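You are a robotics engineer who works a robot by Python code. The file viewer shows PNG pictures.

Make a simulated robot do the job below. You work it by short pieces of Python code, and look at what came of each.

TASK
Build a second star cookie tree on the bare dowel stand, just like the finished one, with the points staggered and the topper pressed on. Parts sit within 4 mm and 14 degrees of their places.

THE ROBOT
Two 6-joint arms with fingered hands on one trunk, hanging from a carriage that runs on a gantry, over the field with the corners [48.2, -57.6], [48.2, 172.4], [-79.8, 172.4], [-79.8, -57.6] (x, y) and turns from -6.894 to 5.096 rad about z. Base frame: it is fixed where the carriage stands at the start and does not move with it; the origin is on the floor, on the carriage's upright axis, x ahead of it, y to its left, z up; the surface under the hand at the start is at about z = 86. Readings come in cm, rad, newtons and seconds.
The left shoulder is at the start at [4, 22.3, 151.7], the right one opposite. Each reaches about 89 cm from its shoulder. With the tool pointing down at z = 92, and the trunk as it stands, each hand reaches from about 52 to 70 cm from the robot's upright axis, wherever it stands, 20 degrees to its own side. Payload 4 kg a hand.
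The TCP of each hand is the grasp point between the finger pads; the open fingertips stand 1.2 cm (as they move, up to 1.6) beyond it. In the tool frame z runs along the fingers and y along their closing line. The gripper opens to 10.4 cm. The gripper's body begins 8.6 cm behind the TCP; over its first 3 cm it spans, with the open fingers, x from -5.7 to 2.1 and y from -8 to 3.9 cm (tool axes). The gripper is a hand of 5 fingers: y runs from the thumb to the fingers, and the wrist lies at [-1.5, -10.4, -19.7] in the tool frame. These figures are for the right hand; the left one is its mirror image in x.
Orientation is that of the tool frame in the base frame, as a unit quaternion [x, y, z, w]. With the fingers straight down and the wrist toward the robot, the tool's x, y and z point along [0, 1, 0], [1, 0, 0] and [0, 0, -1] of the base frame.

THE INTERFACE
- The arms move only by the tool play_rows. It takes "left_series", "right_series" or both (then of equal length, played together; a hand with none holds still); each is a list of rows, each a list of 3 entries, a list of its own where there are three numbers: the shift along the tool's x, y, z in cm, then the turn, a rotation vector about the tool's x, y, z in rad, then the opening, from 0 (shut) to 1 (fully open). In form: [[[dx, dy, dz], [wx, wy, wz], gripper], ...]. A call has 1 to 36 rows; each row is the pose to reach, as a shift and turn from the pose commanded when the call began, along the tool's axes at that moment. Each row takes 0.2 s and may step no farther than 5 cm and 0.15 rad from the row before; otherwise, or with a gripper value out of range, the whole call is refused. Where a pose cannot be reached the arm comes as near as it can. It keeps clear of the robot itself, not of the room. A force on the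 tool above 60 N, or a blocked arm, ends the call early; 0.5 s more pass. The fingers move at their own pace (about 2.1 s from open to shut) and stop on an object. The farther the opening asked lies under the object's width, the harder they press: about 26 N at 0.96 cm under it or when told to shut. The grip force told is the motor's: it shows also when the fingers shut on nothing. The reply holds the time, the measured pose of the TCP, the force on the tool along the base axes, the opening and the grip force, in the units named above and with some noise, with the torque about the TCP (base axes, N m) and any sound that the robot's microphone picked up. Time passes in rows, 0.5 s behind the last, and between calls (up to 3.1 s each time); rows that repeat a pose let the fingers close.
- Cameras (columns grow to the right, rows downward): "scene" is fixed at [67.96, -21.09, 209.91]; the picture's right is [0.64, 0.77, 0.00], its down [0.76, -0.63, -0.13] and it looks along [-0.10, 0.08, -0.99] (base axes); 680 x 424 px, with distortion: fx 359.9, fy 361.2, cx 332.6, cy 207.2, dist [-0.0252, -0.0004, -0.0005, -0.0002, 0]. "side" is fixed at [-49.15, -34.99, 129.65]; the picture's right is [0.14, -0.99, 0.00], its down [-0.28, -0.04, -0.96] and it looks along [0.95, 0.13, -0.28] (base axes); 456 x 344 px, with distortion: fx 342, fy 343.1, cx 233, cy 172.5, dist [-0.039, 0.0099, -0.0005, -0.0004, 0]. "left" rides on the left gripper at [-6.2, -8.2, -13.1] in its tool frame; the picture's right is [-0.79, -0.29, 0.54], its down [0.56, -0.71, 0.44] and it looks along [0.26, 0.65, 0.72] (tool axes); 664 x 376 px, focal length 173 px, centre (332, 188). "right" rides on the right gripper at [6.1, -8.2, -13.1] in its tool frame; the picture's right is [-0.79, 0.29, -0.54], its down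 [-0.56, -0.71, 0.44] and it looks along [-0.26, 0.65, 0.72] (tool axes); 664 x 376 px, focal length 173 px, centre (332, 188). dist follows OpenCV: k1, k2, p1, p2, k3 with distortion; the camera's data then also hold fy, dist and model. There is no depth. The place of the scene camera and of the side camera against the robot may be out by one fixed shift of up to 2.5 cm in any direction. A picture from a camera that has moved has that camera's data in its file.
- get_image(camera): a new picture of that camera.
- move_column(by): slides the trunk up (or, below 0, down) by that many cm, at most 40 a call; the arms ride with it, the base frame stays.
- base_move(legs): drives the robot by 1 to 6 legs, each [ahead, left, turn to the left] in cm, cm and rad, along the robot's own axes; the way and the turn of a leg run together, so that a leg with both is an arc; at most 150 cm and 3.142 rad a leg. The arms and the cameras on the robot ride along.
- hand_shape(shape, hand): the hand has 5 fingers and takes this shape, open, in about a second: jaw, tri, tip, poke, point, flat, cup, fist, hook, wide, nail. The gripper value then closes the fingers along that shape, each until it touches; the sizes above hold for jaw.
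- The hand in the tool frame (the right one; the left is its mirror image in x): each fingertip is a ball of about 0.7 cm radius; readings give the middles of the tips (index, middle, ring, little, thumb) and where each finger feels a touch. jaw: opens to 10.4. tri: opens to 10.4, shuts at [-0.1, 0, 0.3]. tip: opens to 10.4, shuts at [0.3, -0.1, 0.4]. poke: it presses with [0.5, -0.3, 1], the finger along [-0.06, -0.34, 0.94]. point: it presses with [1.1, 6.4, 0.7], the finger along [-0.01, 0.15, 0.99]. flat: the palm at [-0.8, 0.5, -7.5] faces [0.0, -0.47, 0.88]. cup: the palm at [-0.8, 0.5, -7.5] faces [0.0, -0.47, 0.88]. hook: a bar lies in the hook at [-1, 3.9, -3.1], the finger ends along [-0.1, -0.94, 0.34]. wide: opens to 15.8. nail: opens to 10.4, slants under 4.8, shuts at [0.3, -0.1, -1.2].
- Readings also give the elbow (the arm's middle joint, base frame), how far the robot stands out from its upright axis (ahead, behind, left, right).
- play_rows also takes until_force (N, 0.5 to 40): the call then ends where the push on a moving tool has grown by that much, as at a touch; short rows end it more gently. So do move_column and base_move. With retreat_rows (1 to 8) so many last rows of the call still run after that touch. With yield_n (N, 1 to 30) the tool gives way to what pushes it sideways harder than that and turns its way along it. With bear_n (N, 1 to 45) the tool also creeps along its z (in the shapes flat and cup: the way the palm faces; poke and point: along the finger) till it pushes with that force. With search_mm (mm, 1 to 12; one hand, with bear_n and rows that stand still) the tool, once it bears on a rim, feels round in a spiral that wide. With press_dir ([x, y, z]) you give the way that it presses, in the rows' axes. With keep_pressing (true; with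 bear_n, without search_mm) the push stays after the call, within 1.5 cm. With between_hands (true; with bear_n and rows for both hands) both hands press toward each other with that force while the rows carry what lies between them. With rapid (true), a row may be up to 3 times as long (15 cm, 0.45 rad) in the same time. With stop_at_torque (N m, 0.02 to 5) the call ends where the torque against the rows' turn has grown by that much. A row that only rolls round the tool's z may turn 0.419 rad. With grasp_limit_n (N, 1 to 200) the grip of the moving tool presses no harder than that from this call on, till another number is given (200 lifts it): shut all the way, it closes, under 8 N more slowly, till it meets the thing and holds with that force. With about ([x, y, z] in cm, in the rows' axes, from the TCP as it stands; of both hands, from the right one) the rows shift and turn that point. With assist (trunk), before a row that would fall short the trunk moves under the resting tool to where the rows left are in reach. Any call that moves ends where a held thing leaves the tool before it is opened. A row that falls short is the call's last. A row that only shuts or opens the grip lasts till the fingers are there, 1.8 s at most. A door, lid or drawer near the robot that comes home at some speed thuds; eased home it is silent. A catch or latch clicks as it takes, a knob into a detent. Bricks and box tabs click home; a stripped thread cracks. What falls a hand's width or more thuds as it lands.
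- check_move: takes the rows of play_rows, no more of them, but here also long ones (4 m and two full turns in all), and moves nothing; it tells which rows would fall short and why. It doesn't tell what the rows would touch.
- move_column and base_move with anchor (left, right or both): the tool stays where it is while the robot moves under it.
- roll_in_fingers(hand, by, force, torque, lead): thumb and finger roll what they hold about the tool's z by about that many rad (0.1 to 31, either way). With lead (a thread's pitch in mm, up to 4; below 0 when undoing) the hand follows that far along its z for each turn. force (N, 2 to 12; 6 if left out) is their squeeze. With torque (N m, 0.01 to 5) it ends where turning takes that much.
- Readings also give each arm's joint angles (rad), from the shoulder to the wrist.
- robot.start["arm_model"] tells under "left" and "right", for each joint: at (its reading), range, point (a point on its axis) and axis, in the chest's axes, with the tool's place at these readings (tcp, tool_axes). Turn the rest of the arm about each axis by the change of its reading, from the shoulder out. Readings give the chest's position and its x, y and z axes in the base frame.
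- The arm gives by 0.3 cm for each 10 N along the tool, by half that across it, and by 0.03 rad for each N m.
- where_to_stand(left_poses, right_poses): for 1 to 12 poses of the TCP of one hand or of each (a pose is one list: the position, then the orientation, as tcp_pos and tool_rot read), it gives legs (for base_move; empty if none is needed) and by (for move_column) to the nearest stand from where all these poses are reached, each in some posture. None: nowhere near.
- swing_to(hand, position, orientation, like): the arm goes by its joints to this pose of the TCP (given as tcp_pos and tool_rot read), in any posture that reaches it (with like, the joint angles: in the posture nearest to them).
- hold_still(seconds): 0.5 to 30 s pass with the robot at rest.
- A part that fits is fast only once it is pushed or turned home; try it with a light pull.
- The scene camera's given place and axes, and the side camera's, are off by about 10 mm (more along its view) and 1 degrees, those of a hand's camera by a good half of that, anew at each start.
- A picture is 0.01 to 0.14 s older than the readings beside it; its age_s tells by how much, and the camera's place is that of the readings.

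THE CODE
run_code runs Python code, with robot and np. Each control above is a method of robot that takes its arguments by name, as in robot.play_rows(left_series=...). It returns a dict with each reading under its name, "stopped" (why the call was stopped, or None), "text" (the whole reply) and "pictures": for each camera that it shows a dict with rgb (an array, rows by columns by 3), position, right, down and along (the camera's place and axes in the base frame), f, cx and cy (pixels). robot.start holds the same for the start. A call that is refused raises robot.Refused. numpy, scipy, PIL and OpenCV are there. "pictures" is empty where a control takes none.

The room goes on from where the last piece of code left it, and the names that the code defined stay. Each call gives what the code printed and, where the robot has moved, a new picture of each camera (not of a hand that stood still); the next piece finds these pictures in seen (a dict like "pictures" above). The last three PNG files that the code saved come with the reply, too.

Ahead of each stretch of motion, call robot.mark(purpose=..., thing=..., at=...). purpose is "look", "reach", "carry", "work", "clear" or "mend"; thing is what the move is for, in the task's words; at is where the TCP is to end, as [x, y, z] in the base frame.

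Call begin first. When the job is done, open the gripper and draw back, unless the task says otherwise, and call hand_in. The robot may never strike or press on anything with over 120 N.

Request:
begin()

```text
The code runs in /workdir/runs/start0.
clock: 0.0
left_tcp_pos: [59.22, 42.63, 111.88]
left_tool_rot: [0.707, 0.707, 0.0, 0.0]
left_force: [-0.3, 0.7, 0.3]
left_ft_torque: [-0.03, 0.0, 0.01]
left_grip_width: 10.38
left_grasp_force: 0.0
left_shape: jaw
left_fingertips: [[-1.16, 5.85, 0.25], [0.91, 5.92, 0.36], [3.1, 5.89, -0.09], [5.5, 5.46, -1.82], [0.03, -5.89, 0.19]]
left_joint angles: [0.394, 0.407, 0.0, 1.522, 0.412, -1.274, -0.019]
left_elbow: [18.93, 35.83, 123.73]
right_tcp_pos: [40.99, -46.93, 111.86]
right_tool_rot: [0.707, 0.707, 0.0, 0.0]
right_force: [-0.1, 1.0, -0.2]
right_ft_torque: [0.01, 0.0, -0.01]
right_grip_width: 10.34
right_grasp_force: 0.0
right_shape: jaw
right_fingertips: [[1.08, 5.8, 0.28], [-1.02, 5.89, 0.42], [-3.09, 5.84, -0.03], [-5.58, 5.55, -1.82], [-0.02, -5.88, 0.17]]
right_joint angles: [-0.588, 1.29, 0.0, 2.054, 0.55, -0.653, 0.822]
right_elbow: [0.95, -55.39, 142.18]
trunk travel left (down, up): [-77.0, 3.0]
robot x, y, heading: [-0.28, 0.02, -0.003]
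stands out: [66.8, 9.4, 48.7, 62.9]
chest position: [-0.11, -0.02, 151.69]
chest axes: [[1.0, 0.0, 0.0], [0.0, 1.0, 0.0], [0.0, 0.0, 1.0]]
at 0 s; pictures: scene, right, left, side
```

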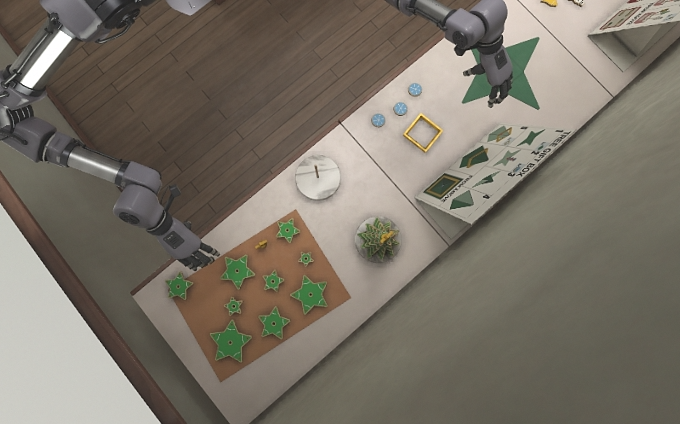

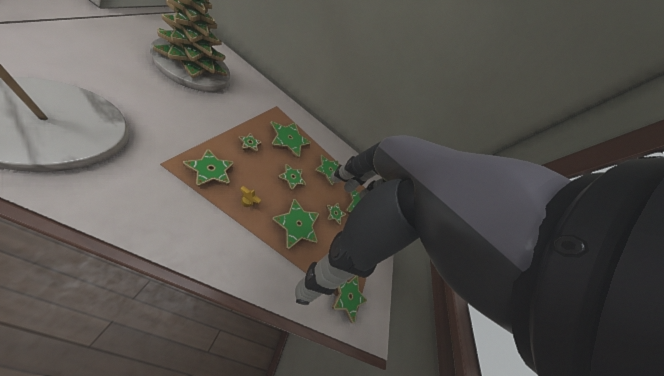

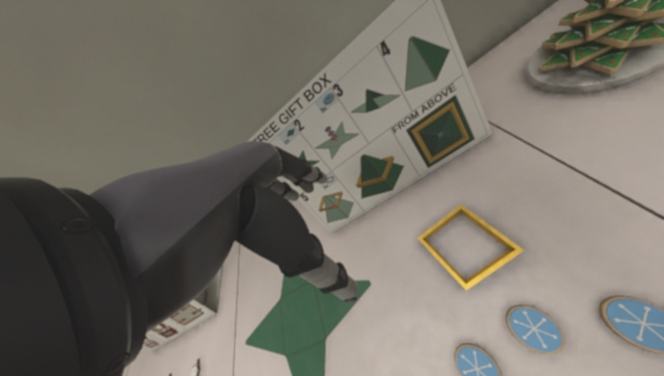

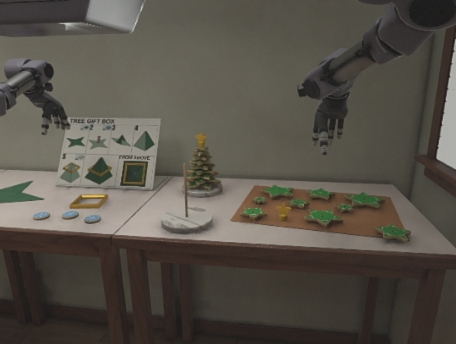

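```python
import numpy as np, cv2
from PIL import Image
S=robot.start
print(S.keys())
for k,v in S['pictures'].items():
    print(k,{a:(b if a!='rgb' else b.shape) for a,b in v.items()})
print(S['arm_model'])
def crop(img,x0,y0,x1,y1,s,name):
    c=img[y0:y1,x0:x1]
    c=cv2.resize(c,None,fx=s,fy=s,interpolation=cv2.INTER_CUBIC)
    Image.fromarray(c).save(name)
    return c
P=S['pictures']
crop(P['scene']['rgb'],150,140,420,390,4,'a.png')
crop(P['side']['rgb'],150,120,420,250,5,'b.png')
crop(P['right']['rgb'],0,0,400,340,3,'c.png')
```

```text
dict_keys(['stopped', 'text', 'clock', 'left_tcp_pos', 'left_tool_rot', 'left_force', 'left_ft_torque', 'left_grip_width', 'left_grasp_force', 'left_shape', 'left_fingertips', 'left_joint angles', 'left_elbow', 'right_tcp_pos', 'right_tool_rot', 'right_force', 'right_ft_torque', 'right_grip_width', 'right_grasp_force', 'right_shape', 'right_fingertips', 'right_joint angles', 'right_elbow', 'trunk travel left (down, up)', 'robot x, y, heading', 'stands out', 'chest position', 'chest axes', 'pictures', 'arm_model'])
scene {'position': array([ 67.96, -21.09, 209.91]), 'right': array([0.6379, 0.7701, 0.    ]), 'down': array([ 0.7641, -0.6329, -0.1253]), 'along': array([-0.0965,  0.08  , -0.9921]), 'f': 359.9, 'cx': 332.6, 'cy': 207.2, 'fy': 361.2, 'dist': array([-0.0252, -0.0004, -0.0005, -0.0002,  0.    ]), 'model': 'radial', 'age_s': 0.075, 'rgb': (424, 680, 3)}
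right {'position': array([ 32.82, -40.71, 125.12]), 'right': array([ 0.2889, -0.7882,  0.5434]), 'down': array([-0.7055, -0.559 , -0.4358]), 'along': array([ 0.6473, -0.2574, -0.7175]), 'f': 172.9, 'cx': 332.0, 'cy': 188.0, 'age_s': 0.079, 'rgb': (376, 664, 3)}
left {'position': array([ 50.99,  36.24, 124.97]), 'right': array([-0.2887, -0.7889, -0.5425]), 'down': array([-0.7054,  0.5583, -0.4367]), 'along': array([ 0.6474,  0.2566, -0.7177]), 'f': 172.9, 'cx': 332.0, 'cy': 188.0, 'age_s': 0.09, 'rgb': (376, 664, 3)}
side {'position': array([-49.15, -34.99, 129.65]), 'right': array([ 0.1353, -0.9908,  0.    ]), 'down': array([-0.2755, -0.0376, -0.9606]), 'along': array([ 0.9518,  0.1299, -0.278 ]), 'f': 342.0, 'cx': 233.0, 'cy': 172.5, 'fy': 343.1, 'dist': array([-0.039 ,  0.0099, -0.0005, -0.0004,  0.    ]), 'model': 'radial', 'age_s': 0.081, 'rgb': (344, 456, 3)}
{'left': {'at': [0.39479, 0.40684, 0.0, 1.52105, 0.41225, -1.27409, -0.02007], 'range': [[-1.15192, 2.96706], [-0.40143, 2.56563], [0.0, 0.0], [0.03491, 2.51327], [-2.86234, 2.86234], [-2.00713, 2.00713], [-3.00197, 3.00197]], 'point': [[4.0, 15.24, 0.0], [4.0, 22.3, 0.0], [7.65, 26.38, -8.75], [18.95, 35.92, -28.01], [29.17, 37.31, -27.25], [48.79, 43.98, -20.14], [52.11, 43.98, -24.53]], 'axis': [[0.0, -1.0, 0.0], [0.9231, 0.0, 0.3847], [0.0, 0.0, 0.0], [0.1522, -0.9184, -0.3653], [-0.9395, -0.0197, -0.3421], [0.0165, -0.9998, 0.0122], [-0.602, -0.0002, 0.7985]], 'slides': [False, False, False, False, False, False, False], 'tcp': [59.25, 42.48, -39.86], 'tool_axes': [[-0.0005, 1.0, -0.0001], [1.0, 0.0005, 0.0003], [0.0003, -0.0001, -1.0]]}, 'right': {'at': [-0.5887, 1.29067, 0.0, 2.05338, 0.55013, -0.6531, 0.82188], 'range': [[-1.15192, 2.96706], [-0.40143, 2.56563], [0.0, 0.0], [0.03491, 2.51327], [-2.86234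, 2.86234], [-2.00713, 2.00713], [-3.00197, 3.00197]], 'point': [[4.0, -15.23, 0.0], [4.0, -22.3, 0.0], [2.41, -32.22, -2.37], [1.23, -55.37, -9.59], [9.97, -53.54, -14.8], [30.61, -48.43, -20.13], [33.92, -48.43, -24.53]], 'axis': [[0.0, -1.0, 0.0], [-0.8316, 0.0, 0.5553], [0.0, 0.0, 0.0], [0.5337, -0.2765, 0.7992], [0.8079, 0.446, -0.3852], [0.5856, -0.6807, 0.4401], [0.6016, 0.001, -0.7988]], 'slides': [False, False, False, False, False, False, False], 'tcp': [41.04, -46.91, -39.86], 'tool_axes': [[-0.0008, 1.0, 0.0007], [1.0, 0.0008, -0.0003], [-0.0003, 0.0007, -1.0]]}}
at 0 s; pictures: a.png, b.png, c.png
```

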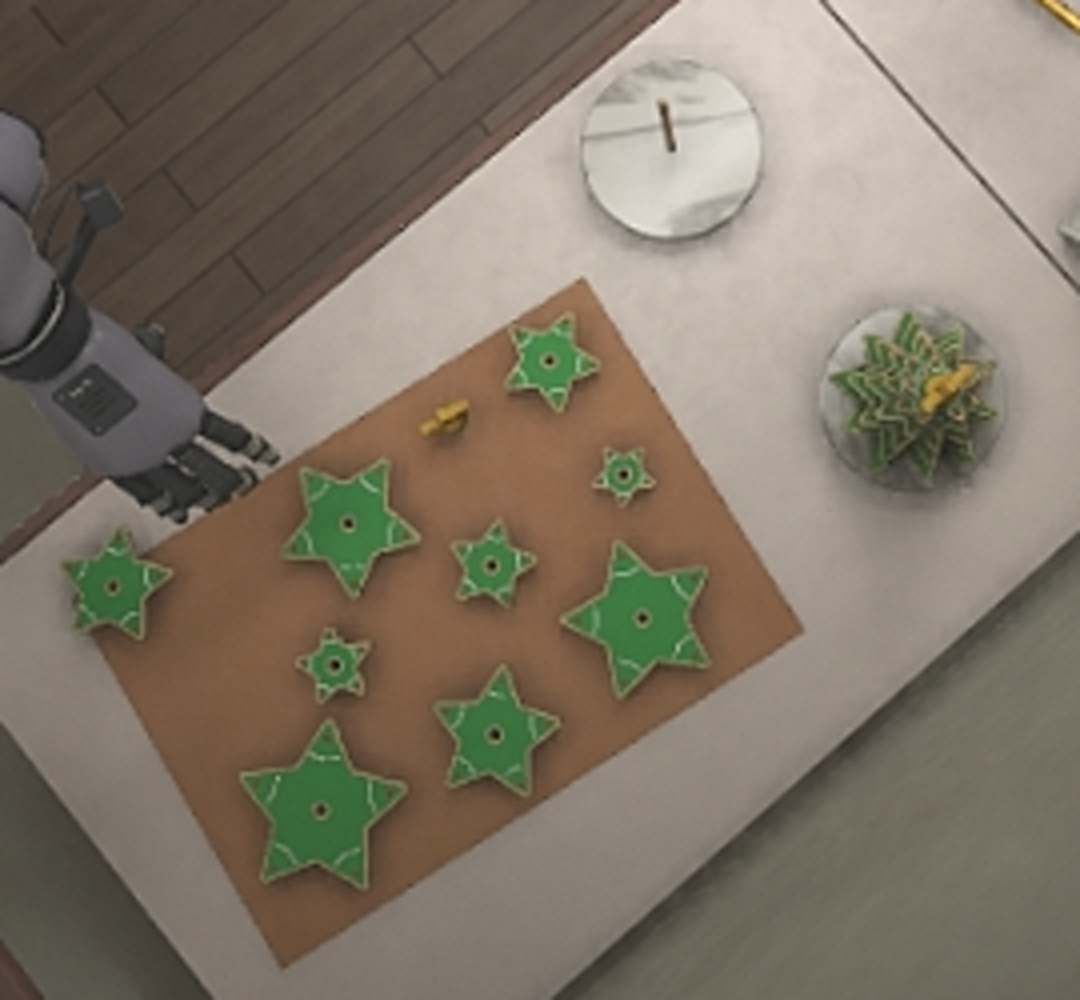

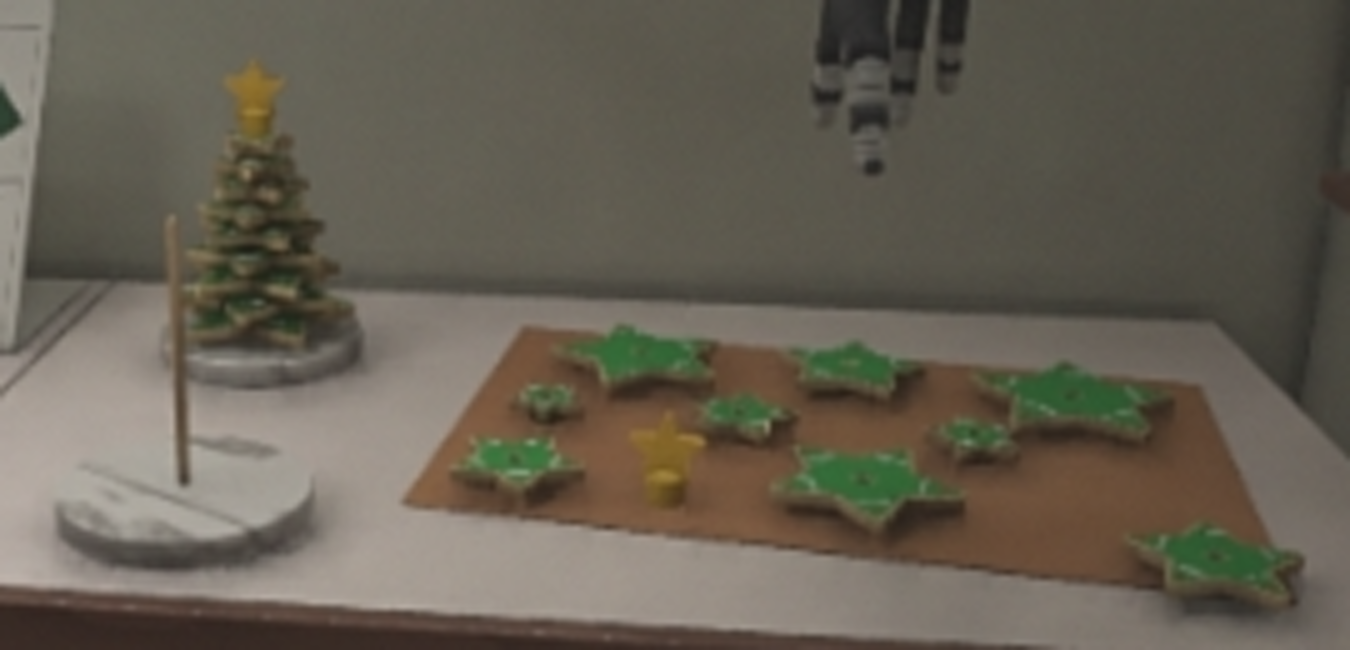

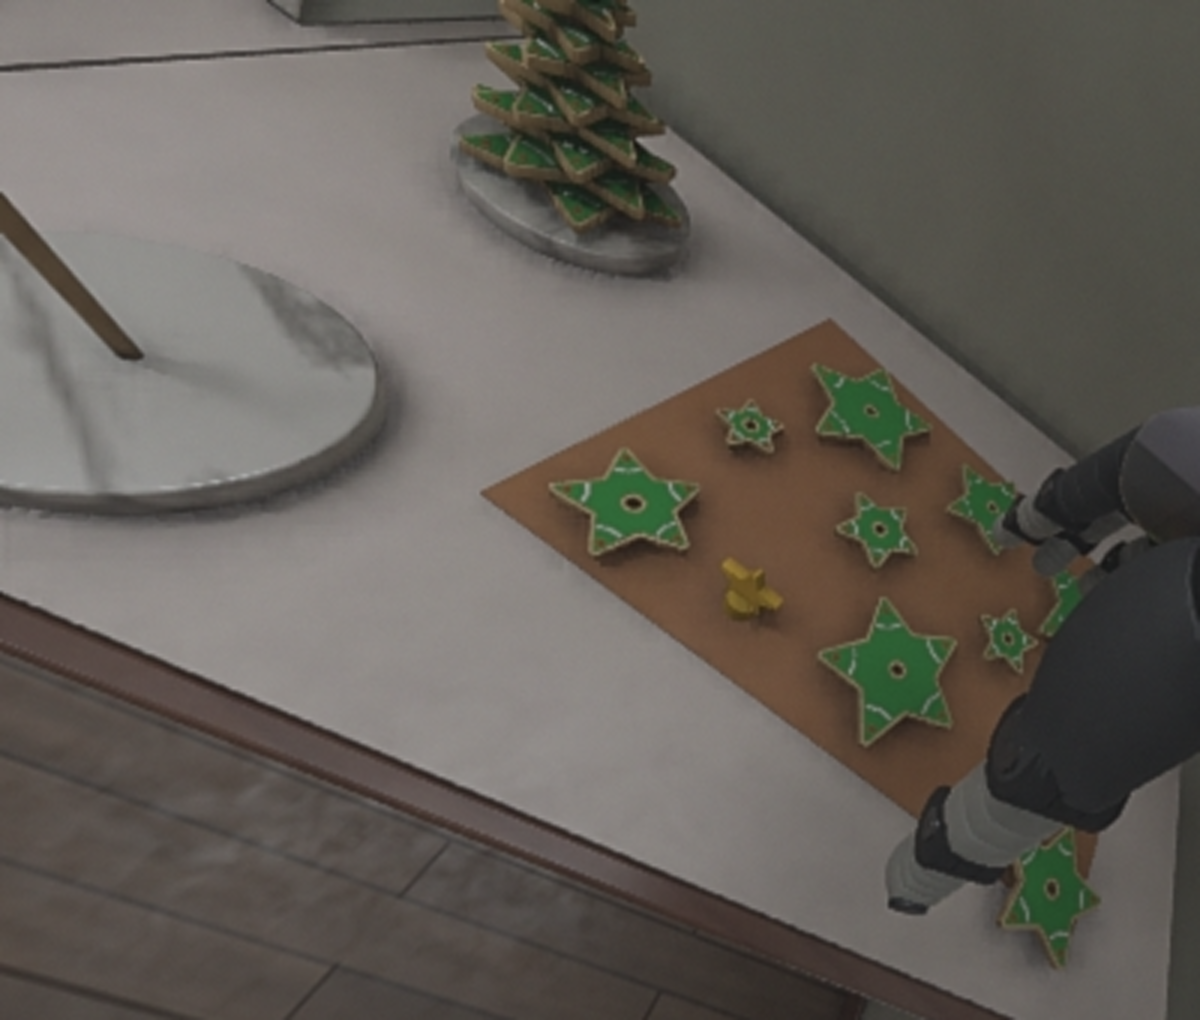

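```python
def avg(cam,n=8):
    ims=[];p=None
    for i in range(n):
        r=robot.get_image(camera=cam)
        p=r['pictures'][cam] if 'pictures' in r else r
        ims.append(p['rgb'].astype(np.float32))
    q=dict(p); q['rgb']=np.clip(np.mean(ims,0),0,255).astype(np.uint8); q['f32']=np.mean(ims,0)
    return q
r=robot.get_image(camera='scene'); print(r.keys(), r.get('text'))
A0={c:avg(c,10) for c in ['scene','side','right','left']}
def crop(img,x0,y0,x1,y1,s,name,gain=1.0):
    c=img[y0:y1,x0:x1].astype(np.float32)*gain
    c=cv2.resize(c,None,fx=s,fy=s,interpolation=cv2.INTER_CUBIC)
    c=np.clip(c,0,255).astype(np.uint8)
    Image.fromarray(c).save(name)
    return c
crop(A0['side']['f32'],155,125,235,240,9,'a.png',1.6)
crop(A0['left']['f32'],504,0,664,110,7,'b.png',1.4)
crop(A0['right']['f32'],130,0,260,100,9,'c.png',1.7)
```

```text
dict_keys(['stopped', 'text', 'taken', 'pictures']) taken
at 0 s; pictures: a.png, b.png, c.png
```

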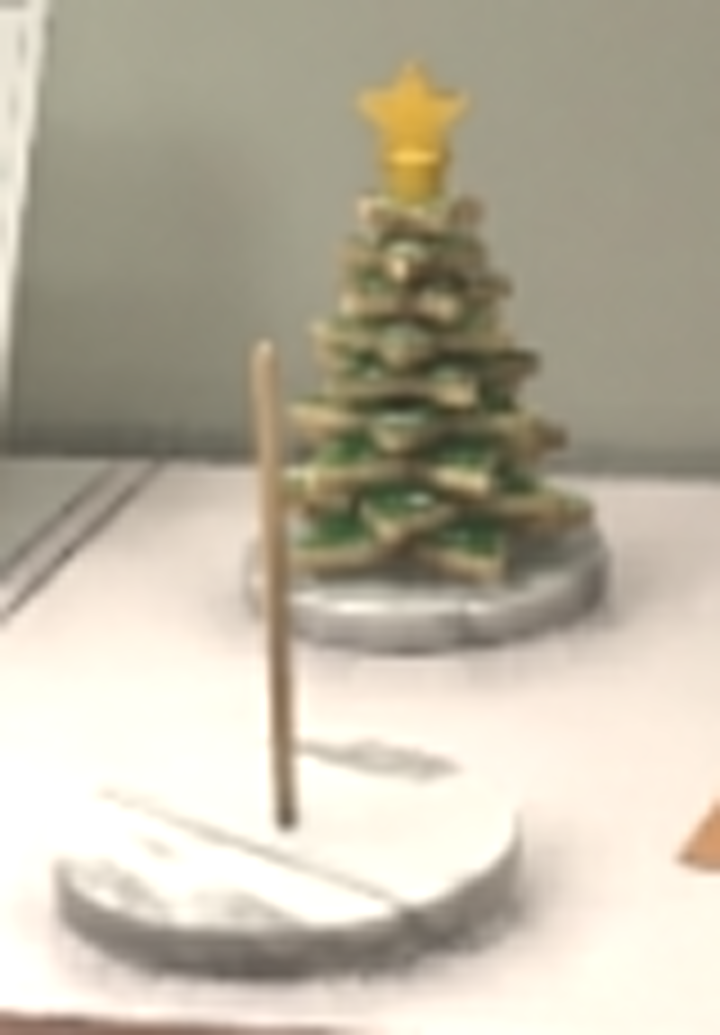

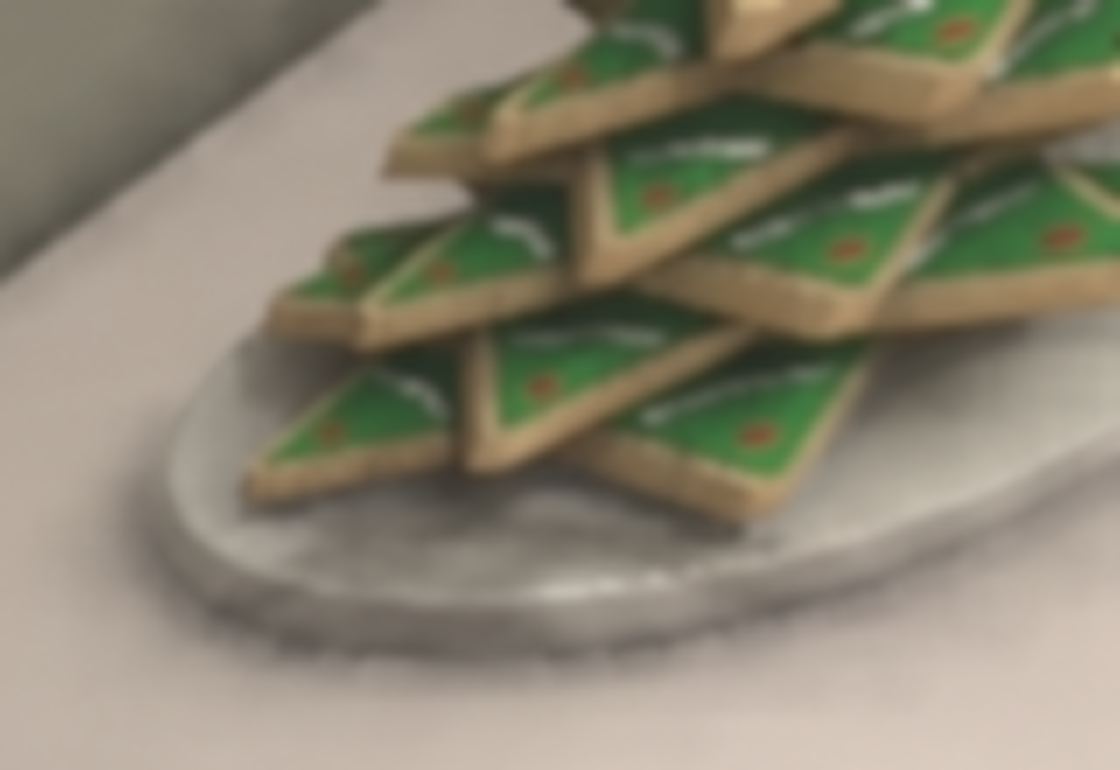

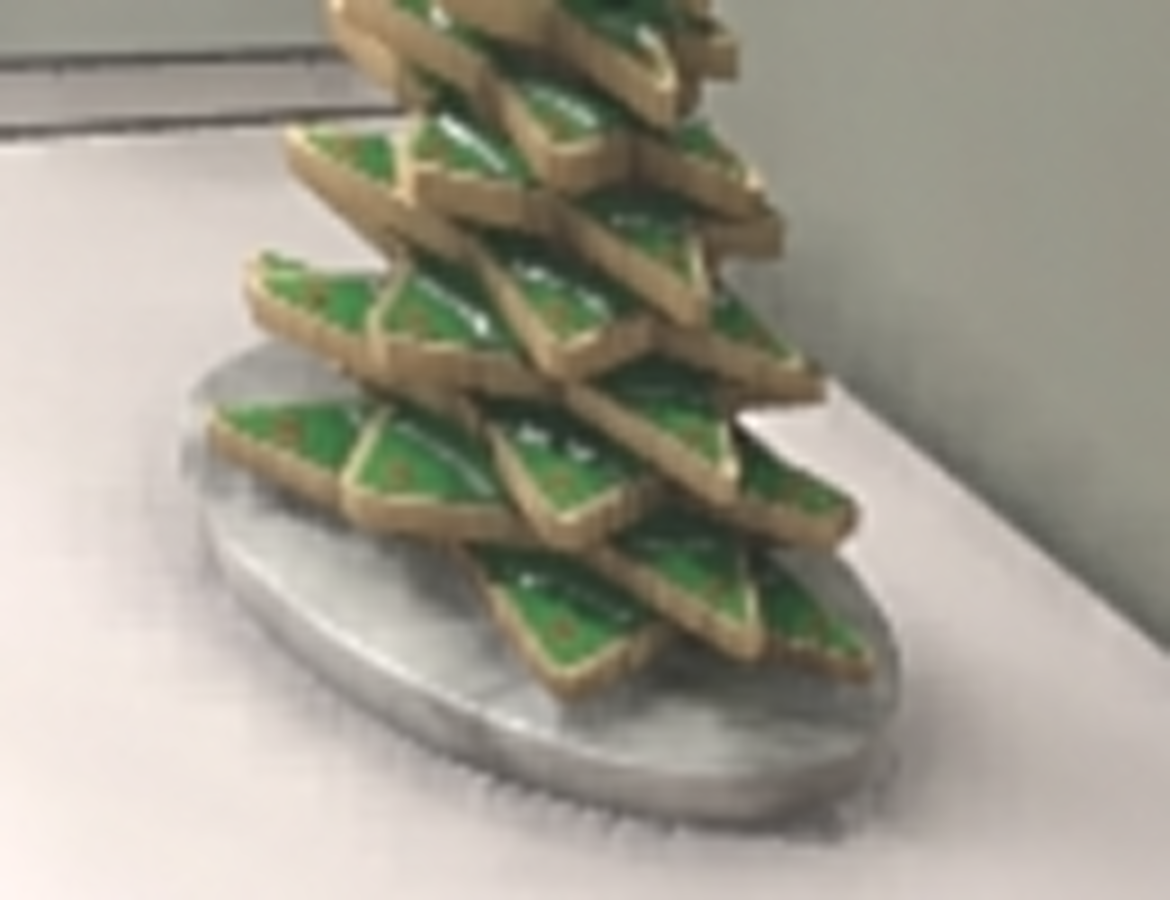

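```python
from scipy.spatial.transform import Rotation as Rot
from scipy.optimize import least_squares
def camR(c): return np.array([c['right'],c['down'],c['along']],float)
def Kd(c):
    K=np.array([[c['f'],0,c['cx']],[0,c.get('fy',c['f']),c['cy']],[0,0,1.]])
    return K,np.array(c.get('dist',np.zeros(5)),float)
def proj(c,X):
    X=np.atleast_2d(np.array(X,float)); q=(X-c['position'])@camR(c).T
    x=q[:,0]/q[:,2]; y=q[:,1]/q[:,2]; K,d=Kd(c)
    r2=x*x+y*y; k=1+d[0]*r2+d[1]*r2**2+d[4]*r2**3
    xd=x*k+2*d[2]*x*y+d[3]*(r2+2*x*x); yd=y*k+d[2]*(r2+2*y*y)+2*d[3]*x*y
    return np.c_[K[0,0]*xd+K[0,2],K[1,1]*yd+K[1,2]]
def ray(c,uv):
    K,d=Kd(c); uv=np.atleast_2d(np.array(uv,float))
    n=cv2.undistortPoints(uv.reshape(-1,1,2),K,d).reshape(-1,2)
    v=np.c_[n,np.ones(len(n))]@camR(c)
    return v/np.linalg.norm(v,axis=1)[:,None]
def onz(c,uv,z):
    v=ray(c,uv); t=(z-c['position'][2])/v[:,2]
    return c['position']+v*t[:,None]
def tri(obs):
    A=np.zeros((3,3));b=np.zeros(3)
    for c,uv in obs:
        v=ray(c,uv)[0]; M=np.eye(3)-np.outer(v,v); A+=M; b+=M@c['position']
    X=np.linalg.solve(A,b)
    return X,[np.round(proj(c,X)[0]-uv,1) for c,uv in obs]
sc,sd,rc,lc=A0['scene'],A0['side'],A0['right'],A0['left']
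def f(u,v,x0,y0,s): return np.array([x0+(u+0.5)/s-0.5,y0+(v+0.5)/s-0.5])
scn={'A':(321,810),'B':(642,618),'C':(349,522),'D':(495,734),'E':(112,586),'F':(549,360),'G':(491,565),'H':(335,665),'I':(624,474),'dbase':(671,149),'dtop':(663,104),'m1':(584,277),'m2':(804,632),'m3':(283,969),'top':(445,417)}
sid={'A':(1073,394),'B':(637,352),'C':(863,479),'D':(852,363),'E':(1216,555),'F':(516,458),'G':(742,411),'H':(975,435),'I':(548,397),'dbase':(184,485),'dtop':(172,214),'m1':(402,501),'m2':(524,326),'m3':(1200,385),'top':(668,412)}
rig={'B':(870,410),'C':(897,669),'D':(993,506),'E':(1051,888),'F':(634,502),'G':(879,528),'H':(1008,638),'I':(750,425),'dbase':(131,354),'m1':(481,493),'m2':(831,319)}
for k in scn:
    o=[(sc,f(*scn[k],150,140,4)),(sd,f(*sid[k],150,120,5))]
    X,e=tri(o); s=f'{k} {X.round(2)} {e}'
    if k in rig:
        X2,e2=tri(o+[(rc,f(*rig[k],0,0,3))]); s+=f' | {X2.round(2)} {e2}'
    print(s)
crop(A0['scene']['f32'],160,240,300,375,8,'a.png',1.2)
crop(A0['scene']['f32'],240,145,415,325,6,'b.png',1.2)
crop(A0['side']['f32'],230,180,420,250,7,'c.png',1.6)
```

```text
A [ 68.86 -65.69  87.52] [array([ 0.1, -0.1]), array([ 0.1, -0. ])]
B [ 73.67 -35.24  87.64] [array([ 0.7, -0.6]), array([ 0.8, -0.1])] | [ 73.7  -35.28  87.65] [array([ 0.6, -0.5]), array([ 0.9, -0.2]), array([-0.4, -0.1])]
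C [ 51.89 -49.4   87.41] [array([ 0.5, -0.3]), array([ 0.6, -0.1])] | [ 51.73 -49.52  87.37] [array([-0. , -0.5]), array([1. , 0.2]), array([-0.4, -1.3])]
D [ 73.21 -50.79  87.63] [array([ 0.1, -0.1]), array([ 0.1, -0. ])] | [ 73.21 -50.91  87.65] [array([-0.2,  0.2]), array([ 0.5, -0.1]), array([-0.7, -0.4])]
E [ 43.41 -68.07  87.43] [array([ 0.6, -0.3]), array([ 0.7, -0.2])] | [ 42.96 -68.14  87.53] [array([-0.5, -1.2]), array([1.5, 0.2]), array([-0.5, -3. ])]
F [ 52.02 -27.82  87.57] [array([ 0.6, -0.6]), array([ 0.9, -0. ])] | [ 51.96 -27.78  87.58] [array([ 0.6, -0.8]), array([ 0.7, -0. ]), array([0.6, 0. ])]
G [ 62.28 -42.38  87.6 ] [array([ 0.4, -0.3]), array([ 0.5, -0.1])] | [ 62.23 -42.42  87.55] [array([ 0.2, -0.4]), array([0.6, 0.1]), array([-0. , -0.4])]
H [ 60.4  -57.59  87.38] [array([ 0.3, -0.2]), array([ 0.4, -0.1])] | [ 60.26 -57.74  87.38] [array([-0.3, -0.2]), array([0.9, 0.1]), array([-0.7, -1.1])]
I [ 63.52 -29.05  87.49] [array([ 0.4, -0.4]), array([ 0.5, -0. ])] | [ 63.5  -29.01  87.5 ] [array([ 0.4, -0.5]), array([ 0.4, -0.1]), array([0.3, 0.2])]
dbase [44.52 -8.22 87.73] [array([ 0.7, -0.9]), array([1.2, 0.1])] | [44.44 -8.12 87.95] [array([ 0.7, -1.4]), array([ 0.8, -0.5]), array([3.6, 1.9])]
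dtop [ 44.7   -8.18 104.69] [array([ 0.9, -1.2]), array([1.5, 0.2])]
m1 [ 48.12 -21.06  85.9 ] [array([ 0.6, -0.6]), array([ 1., -0.])] | [ 47.98 -21.02  85.92] [array([ 0.4, -1. ]), array([0.8, 0.1]), array([ 1.4, -0.3])]
m2 [ 83.34 -25.83  86.1 ] [array([ 0.3, -0.3]), array([ 0.3, -0. ])] | [ 83.37 -25.86  86.13] [array([ 0.3, -0.1]), array([ 0.4, -0.1]), array([-0.3,  0. ])]
m3 [ 76.88 -76.75  85.76] [array([-0.3,  0.2]), array([-0.3,  0.1])]
top [ 50.77 -37.16  91.65] [array([ 0.4, -0.4]), array([ 0.6, -0.1])]
at 0 s; pictures: a.png, b.png, c.png
```

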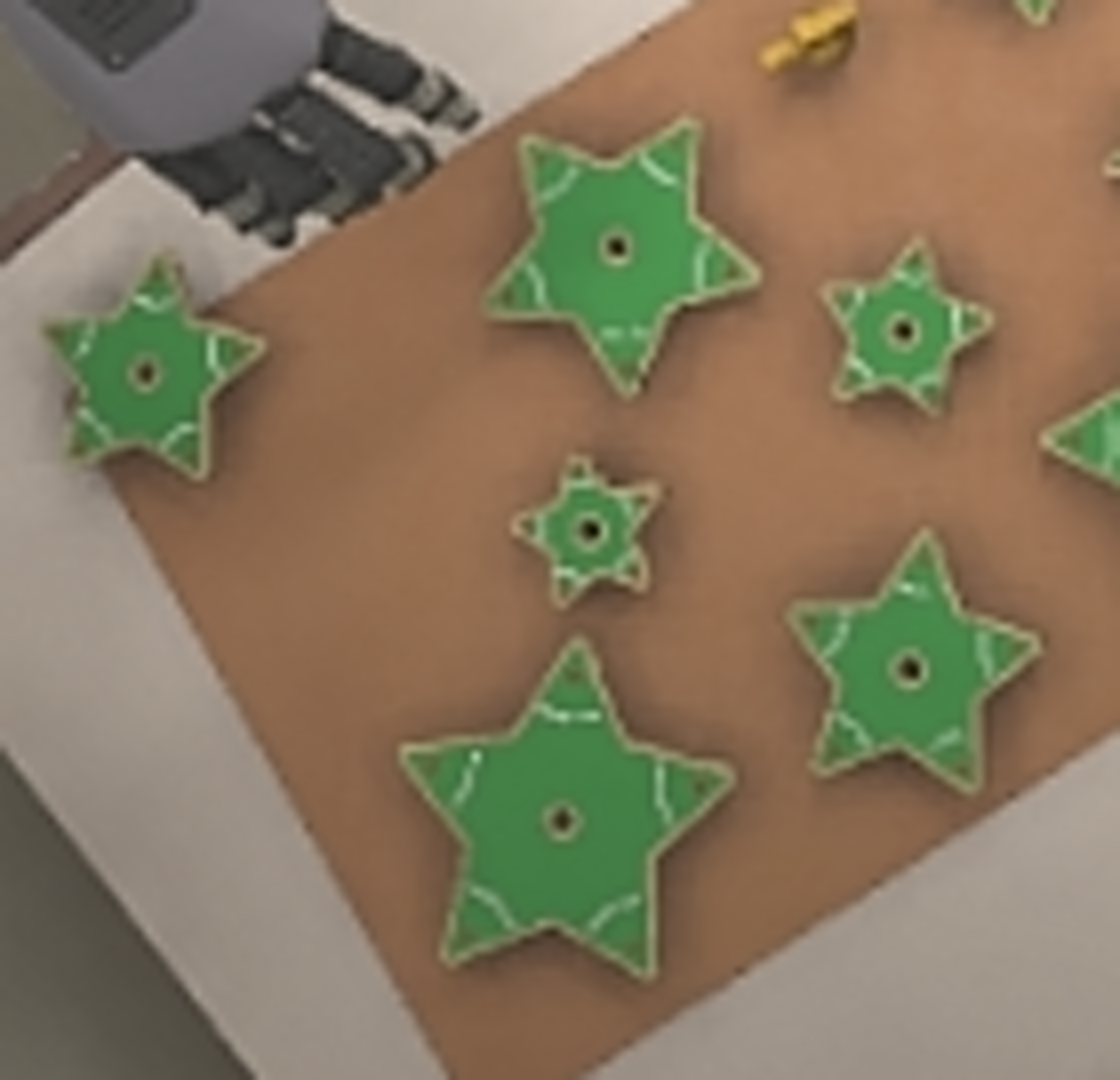

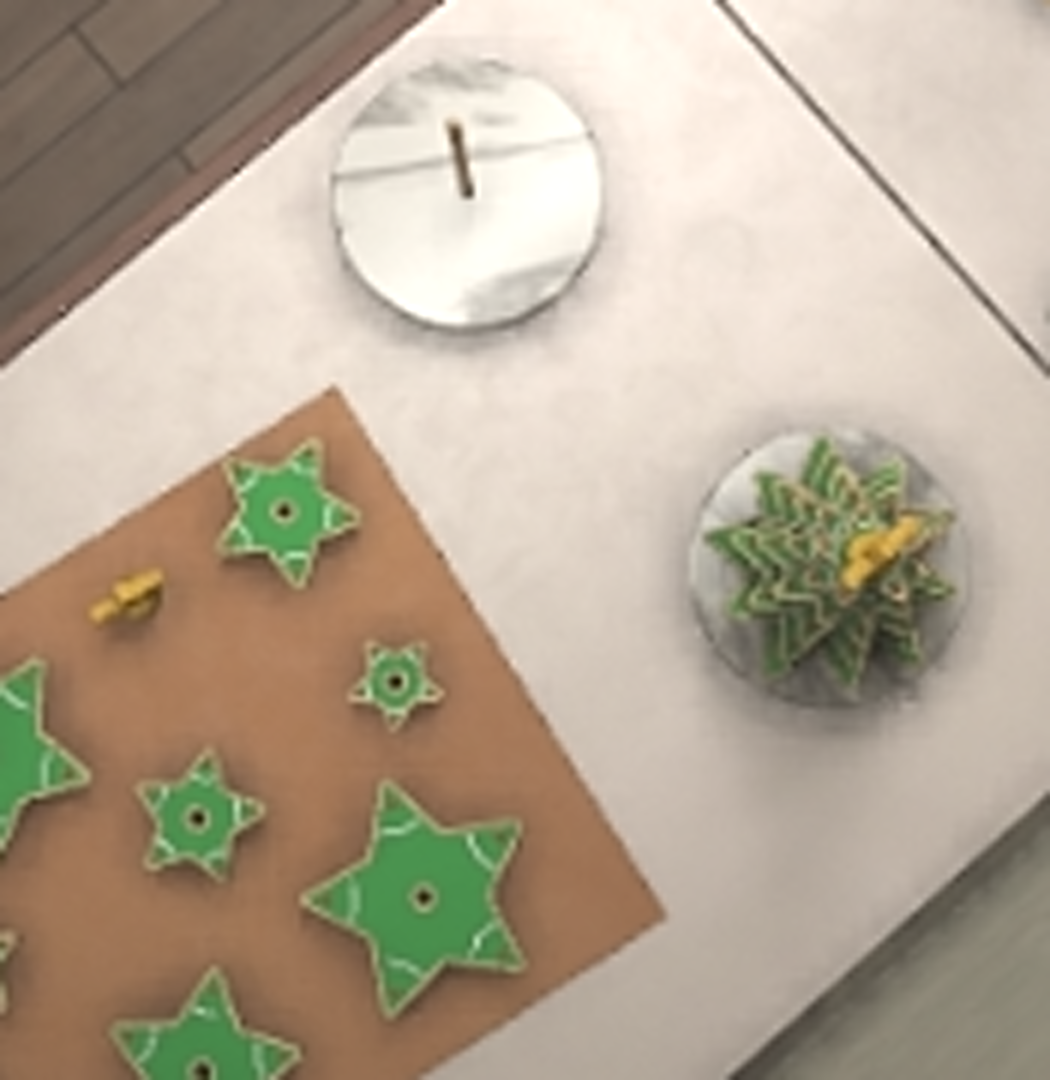

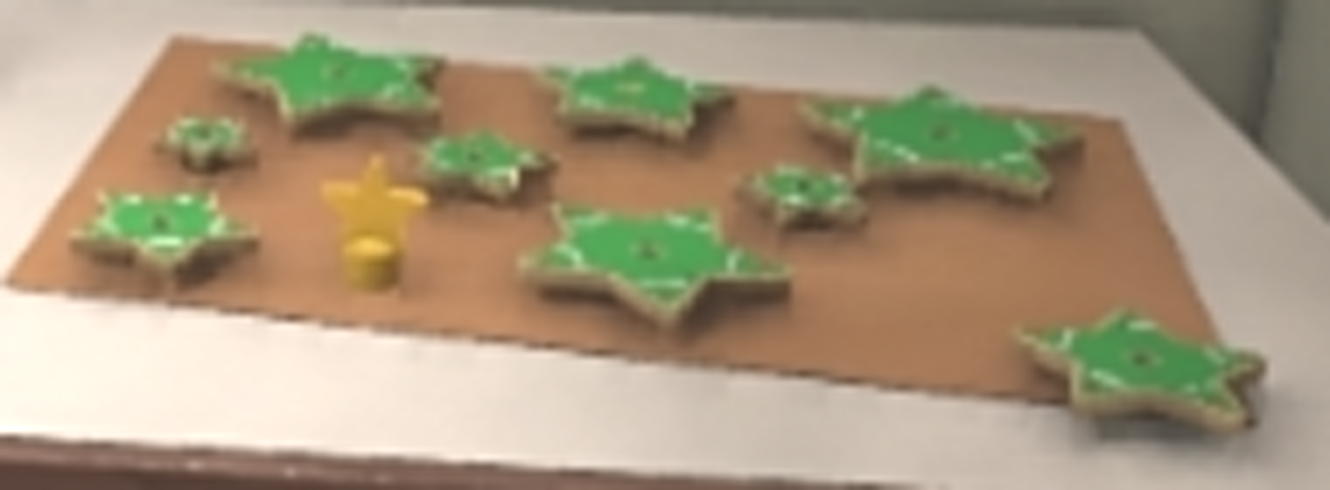

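```python
from scipy.ndimage import map_coordinates, gaussian_filter
def star_pts(x,y,z,R,r,phi):
    a=phi+np.arange(10)*np.pi/5; rad=np.where(np.arange(10)%2==0,R,r)
    return np.c_[x+rad*np.cos(a),y+rad*np.sin(a),np.full(10,z)]
def green(img):
    f=img.astype(np.float32); return (f[...,1]-f[...,0])/(f.sum(-1)/3+10)
def samp(im,uv): return map_coordinates(im,[uv[...,1],uv[...,0]],order=1,mode='nearest')
C0={'A':(68.86,-65.69),'B':(73.67,-35.24),'C':(51.89,-49.4),'D':(73.21,-50.79),'E':(43.41,-68.07),'F':(52.02,-27.82),'G':(62.28,-42.38),'H':(60.4,-57.59),'I':(63.52,-29.05)}
tips={'A':[(580,636),(737,773),(653,982),(446,968),(398,748)],'C':[(697,116),(764,275),(630,399),(484,311),(520,135)],'D':[(928,528),(1042,645),(977,797),(815,777),(786,608)],
'E':[(163,251),(268,344),(204,481),(69,463),(41,323)],'G':[(918,236),(995,320),(937,413),(836,402),(823,285)],'H':[(576,452),(663,484),(646,591),(560,608),(511,527)]}
tips={k:[f(*p,160,240,8) for p in v] for k,v in tips.items()}
t2={'B':[(386,779),(521,821),(526,970),(391,1019),(300,901)],'F':[(317,437),(361,518),(301,589),(220,551),(225,455)],'I':[(366,643),(427,642),(443,699),(394,731),(348,698)]}
tips.update({k:[f(*p,240,145,6) for p in v] for k,v in t2.items()})
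ST={}
for k in 'ABCDEFGHI':
    X=onz(sc,tips[k],87.55); c=X.mean(0); d=X-c
    a=np.arctan2(d[:,1],d[:,0]); ph=np.angle(np.exp(5j*a).sum())/5
    ST[k]=dict(x=c[0],y=c[1],R=np.hypot(d[:,0],d[:,1]).mean(),phi=ph)
    print(k,c.round(2),np.hypot(d[:,0],d[:,1]).round(2),round(ST[k]['R'],2),np.degrees(ph).round(1))
n=[(630,740),(655,858),(552,924),(462,838),(527,742)]
X=onz(sc,[f(*p,160,240,8) for p in n],87.55); print('A inner',np.hypot(X[:,0]-ST['A']['x'],X[:,1]-ST['A']['y']))
# rectified top views
def rect(c,x0,x1,y0,y1,z,s=20,gain=1.3):
    xs=np.arange(x1,x0,-1/s); ys=np.arange(y1,y0,-1/s)
    XX,YY=np.meshgrid(xs,ys,indexing='ij')
    uv=proj(c,np.c_[XX.ravel(),YY.ravel(),np.full(XX.size,z)]).reshape(*XX.shape,2).astype(np.float32)
    im=c.get('f32',c['rgb']).astype(np.float32)
    return np.clip(cv2.remap(im,uv[...,0],uv[...,1],cv2.INTER_CUBIC)*gain,0,255).astype(np.uint8)
Image.fromarray(rect(sc,34,84,-78,6,87.6,s=15)).save('a.png')
Image.fromarray(rect(rc,34,84,-78,6,87.6,s=15,gain=1.7)).save('b.png')
```

```text
A [ 68.87 -65.72  87.55] [7.42 7.4  7.45 7.46 7.48] 7.44 -7.2
B [ 73.76 -35.49  87.55] [6.85 6.78 6.85 6.8  6.93] 6.84 16.0
C [ 51.98 -49.61  87.55] [6.28 6.25 6.29 6.2  6.35] 6.27 -32.8
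D [ 73.26 -50.93  87.55] [5.79 5.56 5.79 5.72 5.74] 5.72 -10.4
E [ 43.5  -68.07  87.55] [5.02 5.12 5.12 4.92 5.09] 5.05 -8.6
F [ 52.06 -28.03  87.55] [4.5  4.35 4.56 4.31 4.64] 4.47 -26.9
G [ 62.28 -42.58  87.55] [3.96 3.92 3.69 3.97 3.84] 3.88 -13.6
H [ 60.48 -57.68  87.55] [3.34 3.54 3.34 3.29 3.36] 3.37 9.7
I [ 63.57 -29.29  87.55] [2.77 2.85 2.82 2.68 2.8 ] 2.78 31.8
A inner [4.21007439 4.11542759 4.10145302 4.19616198 3.50916345]
at 0 s; pictures: a.png, b.png
```

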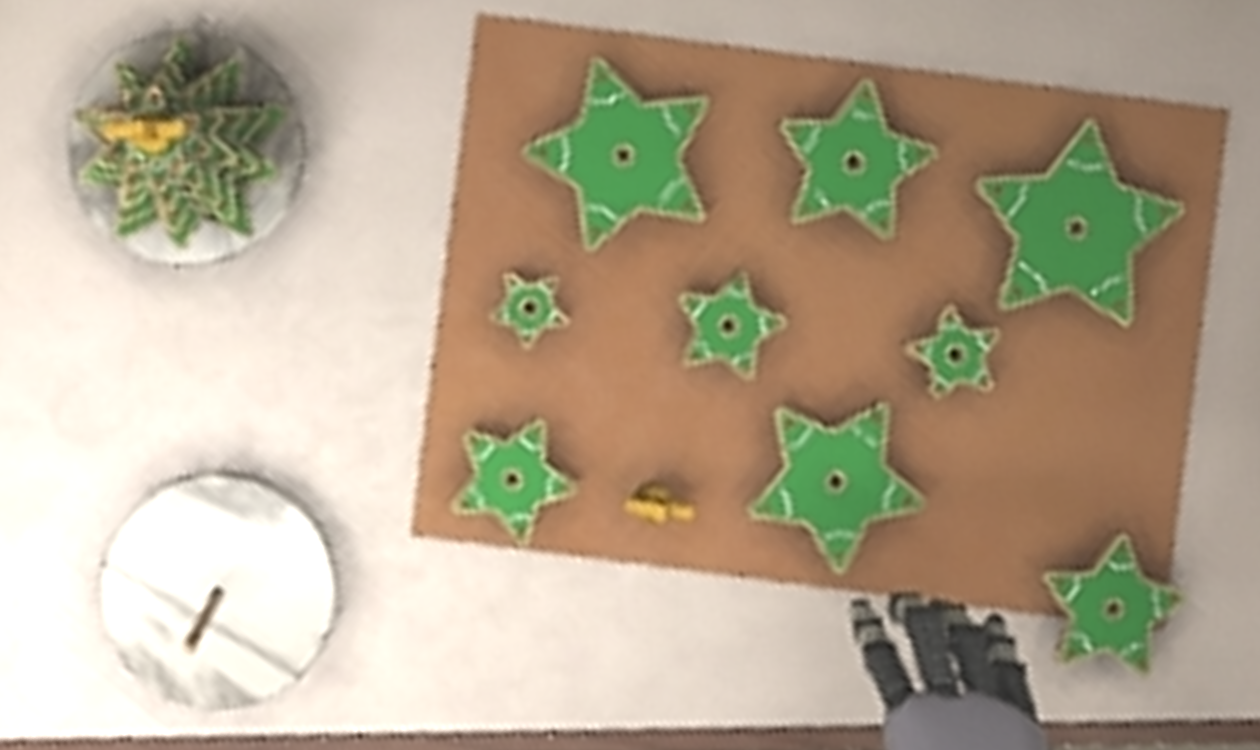

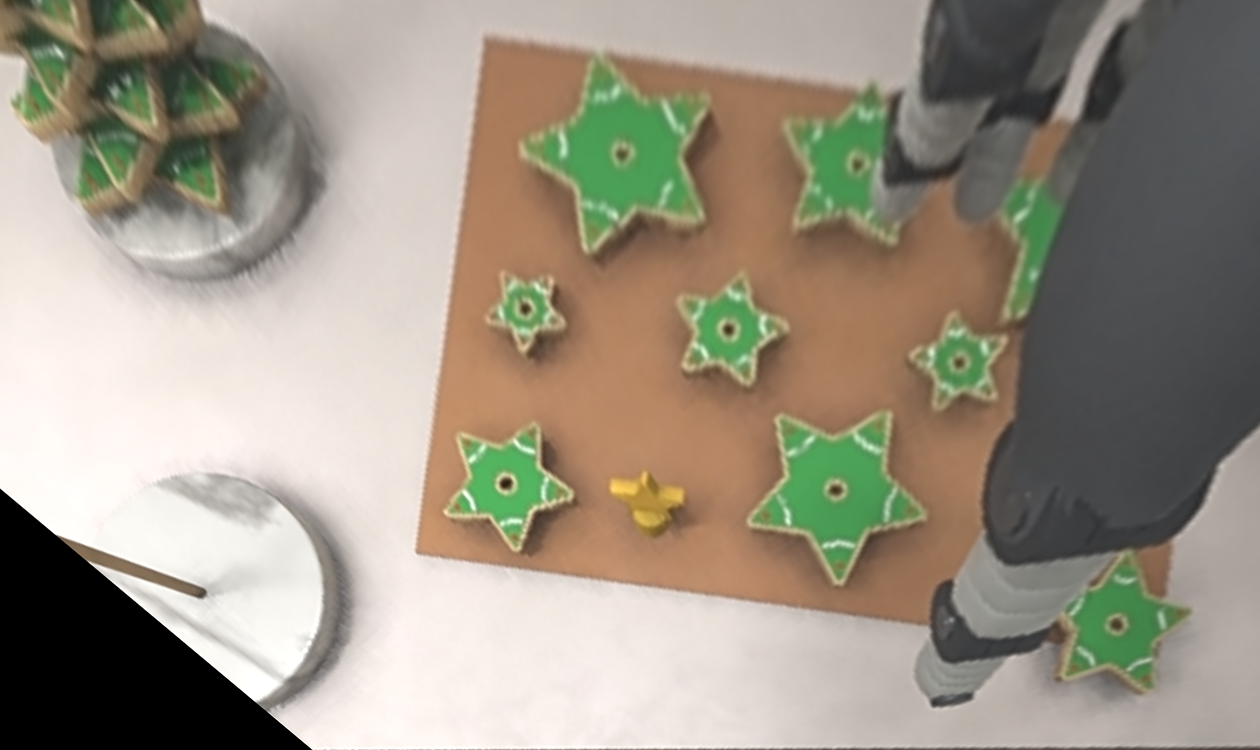

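```python
RR=dict(zip('ABCDEFGHI',np.linspace(7.44,2.78,9)))
def overlay(c,polys,box,s,name=None,gain=1.4,cols=None,pts=None):
    x0,y0,x1,y1=box
    im=c.get('f32',c['rgb'])[y0:y1,x0:x1].astype(np.float32)*gain
    im=np.clip(cv2.resize(im,None,fx=s,fy=s,interpolation=cv2.INTER_CUBIC),0,255).astype(np.uint8)
    for i,p in enumerate(polys):
        uv=(proj(c,p)-[x0,y0]+0.5)*s-0.5
        col=cols[i] if cols else (255,0,0)
        cv2.polylines(im,[np.round(uv*16).astype(np.int32)],True,col,1,cv2.LINE_AA,4)
    if pts is not None:
        for p,col in pts:
            uv=(proj(c,p)-[x0,y0]+0.5)*s-0.5
            for q in uv: cv2.circle(im,(int(round(q[0])),int(round(q[1]))),3,col,-1)
    if name: Image.fromarray(im).save(name)
    return im
X,e=tri([(sc,f(884,548,240,145,6)),(sd,f(413,62,155,125,9))]); print('topper tip',X,e)
X,e=tri([(sc,f(842,585,240,145,6)),(sd,f(470,102,155,125,9))]); print('topper R',X,e)
X,e=tri([(sc,f(922,522,240,145,6)),(sd,f(355,100,155,125,9))]); print('topper L',X,e)
print(onz(sc,f(830,568,240,145,6),87.7))
tx,ty=74.2,-6.2
def tree(tx,ty,phi,z0=87.7,p=1.68): return [star_pts(tx,ty,z0+p*(i+1),RR[k],0.56*RR[k],phi+i*np.pi/5) for i,k in enumerate('ABCDEFGHI')]
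T=tree(tx,ty,np.radians(-36))
pts=[(t[::2],(255,0,0) if i%2==0 else (0,80,255)) for i,t in enumerate(T)]
a=overlay(sc,[],(350,210,410,270),12,pts=pts); b=overlay(sd,[],(175,125,235,205),9,pts=pts)
Image.fromarray(np.hstack([a,b])).save('a.png')
overlay(rc,[],(130,0,260,100),9,'b.png',pts=pts,gain=1.7)
overlay(lc,[],(504,0,664,110),7,'c.png',pts=pts)
```

```text
topper tip [ 74.03245723  -6.19390548 108.97435932] [array([ 0.5, -0.6]), array([0.6, 0. ])]
topper R [ 74.17549824  -8.57499541 107.34461806] [array([ 0.6, -0.7]), array([0.7, 0. ])]
topper L [ 74.34096429  -3.68352707 107.27327299] [array([ 0.6, -0.8]), array([0.7, 0.1])]
[[74.26312005 -6.37031095 87.7       ]]
at 0 s; pictures: a.png, b.png, c.png
```

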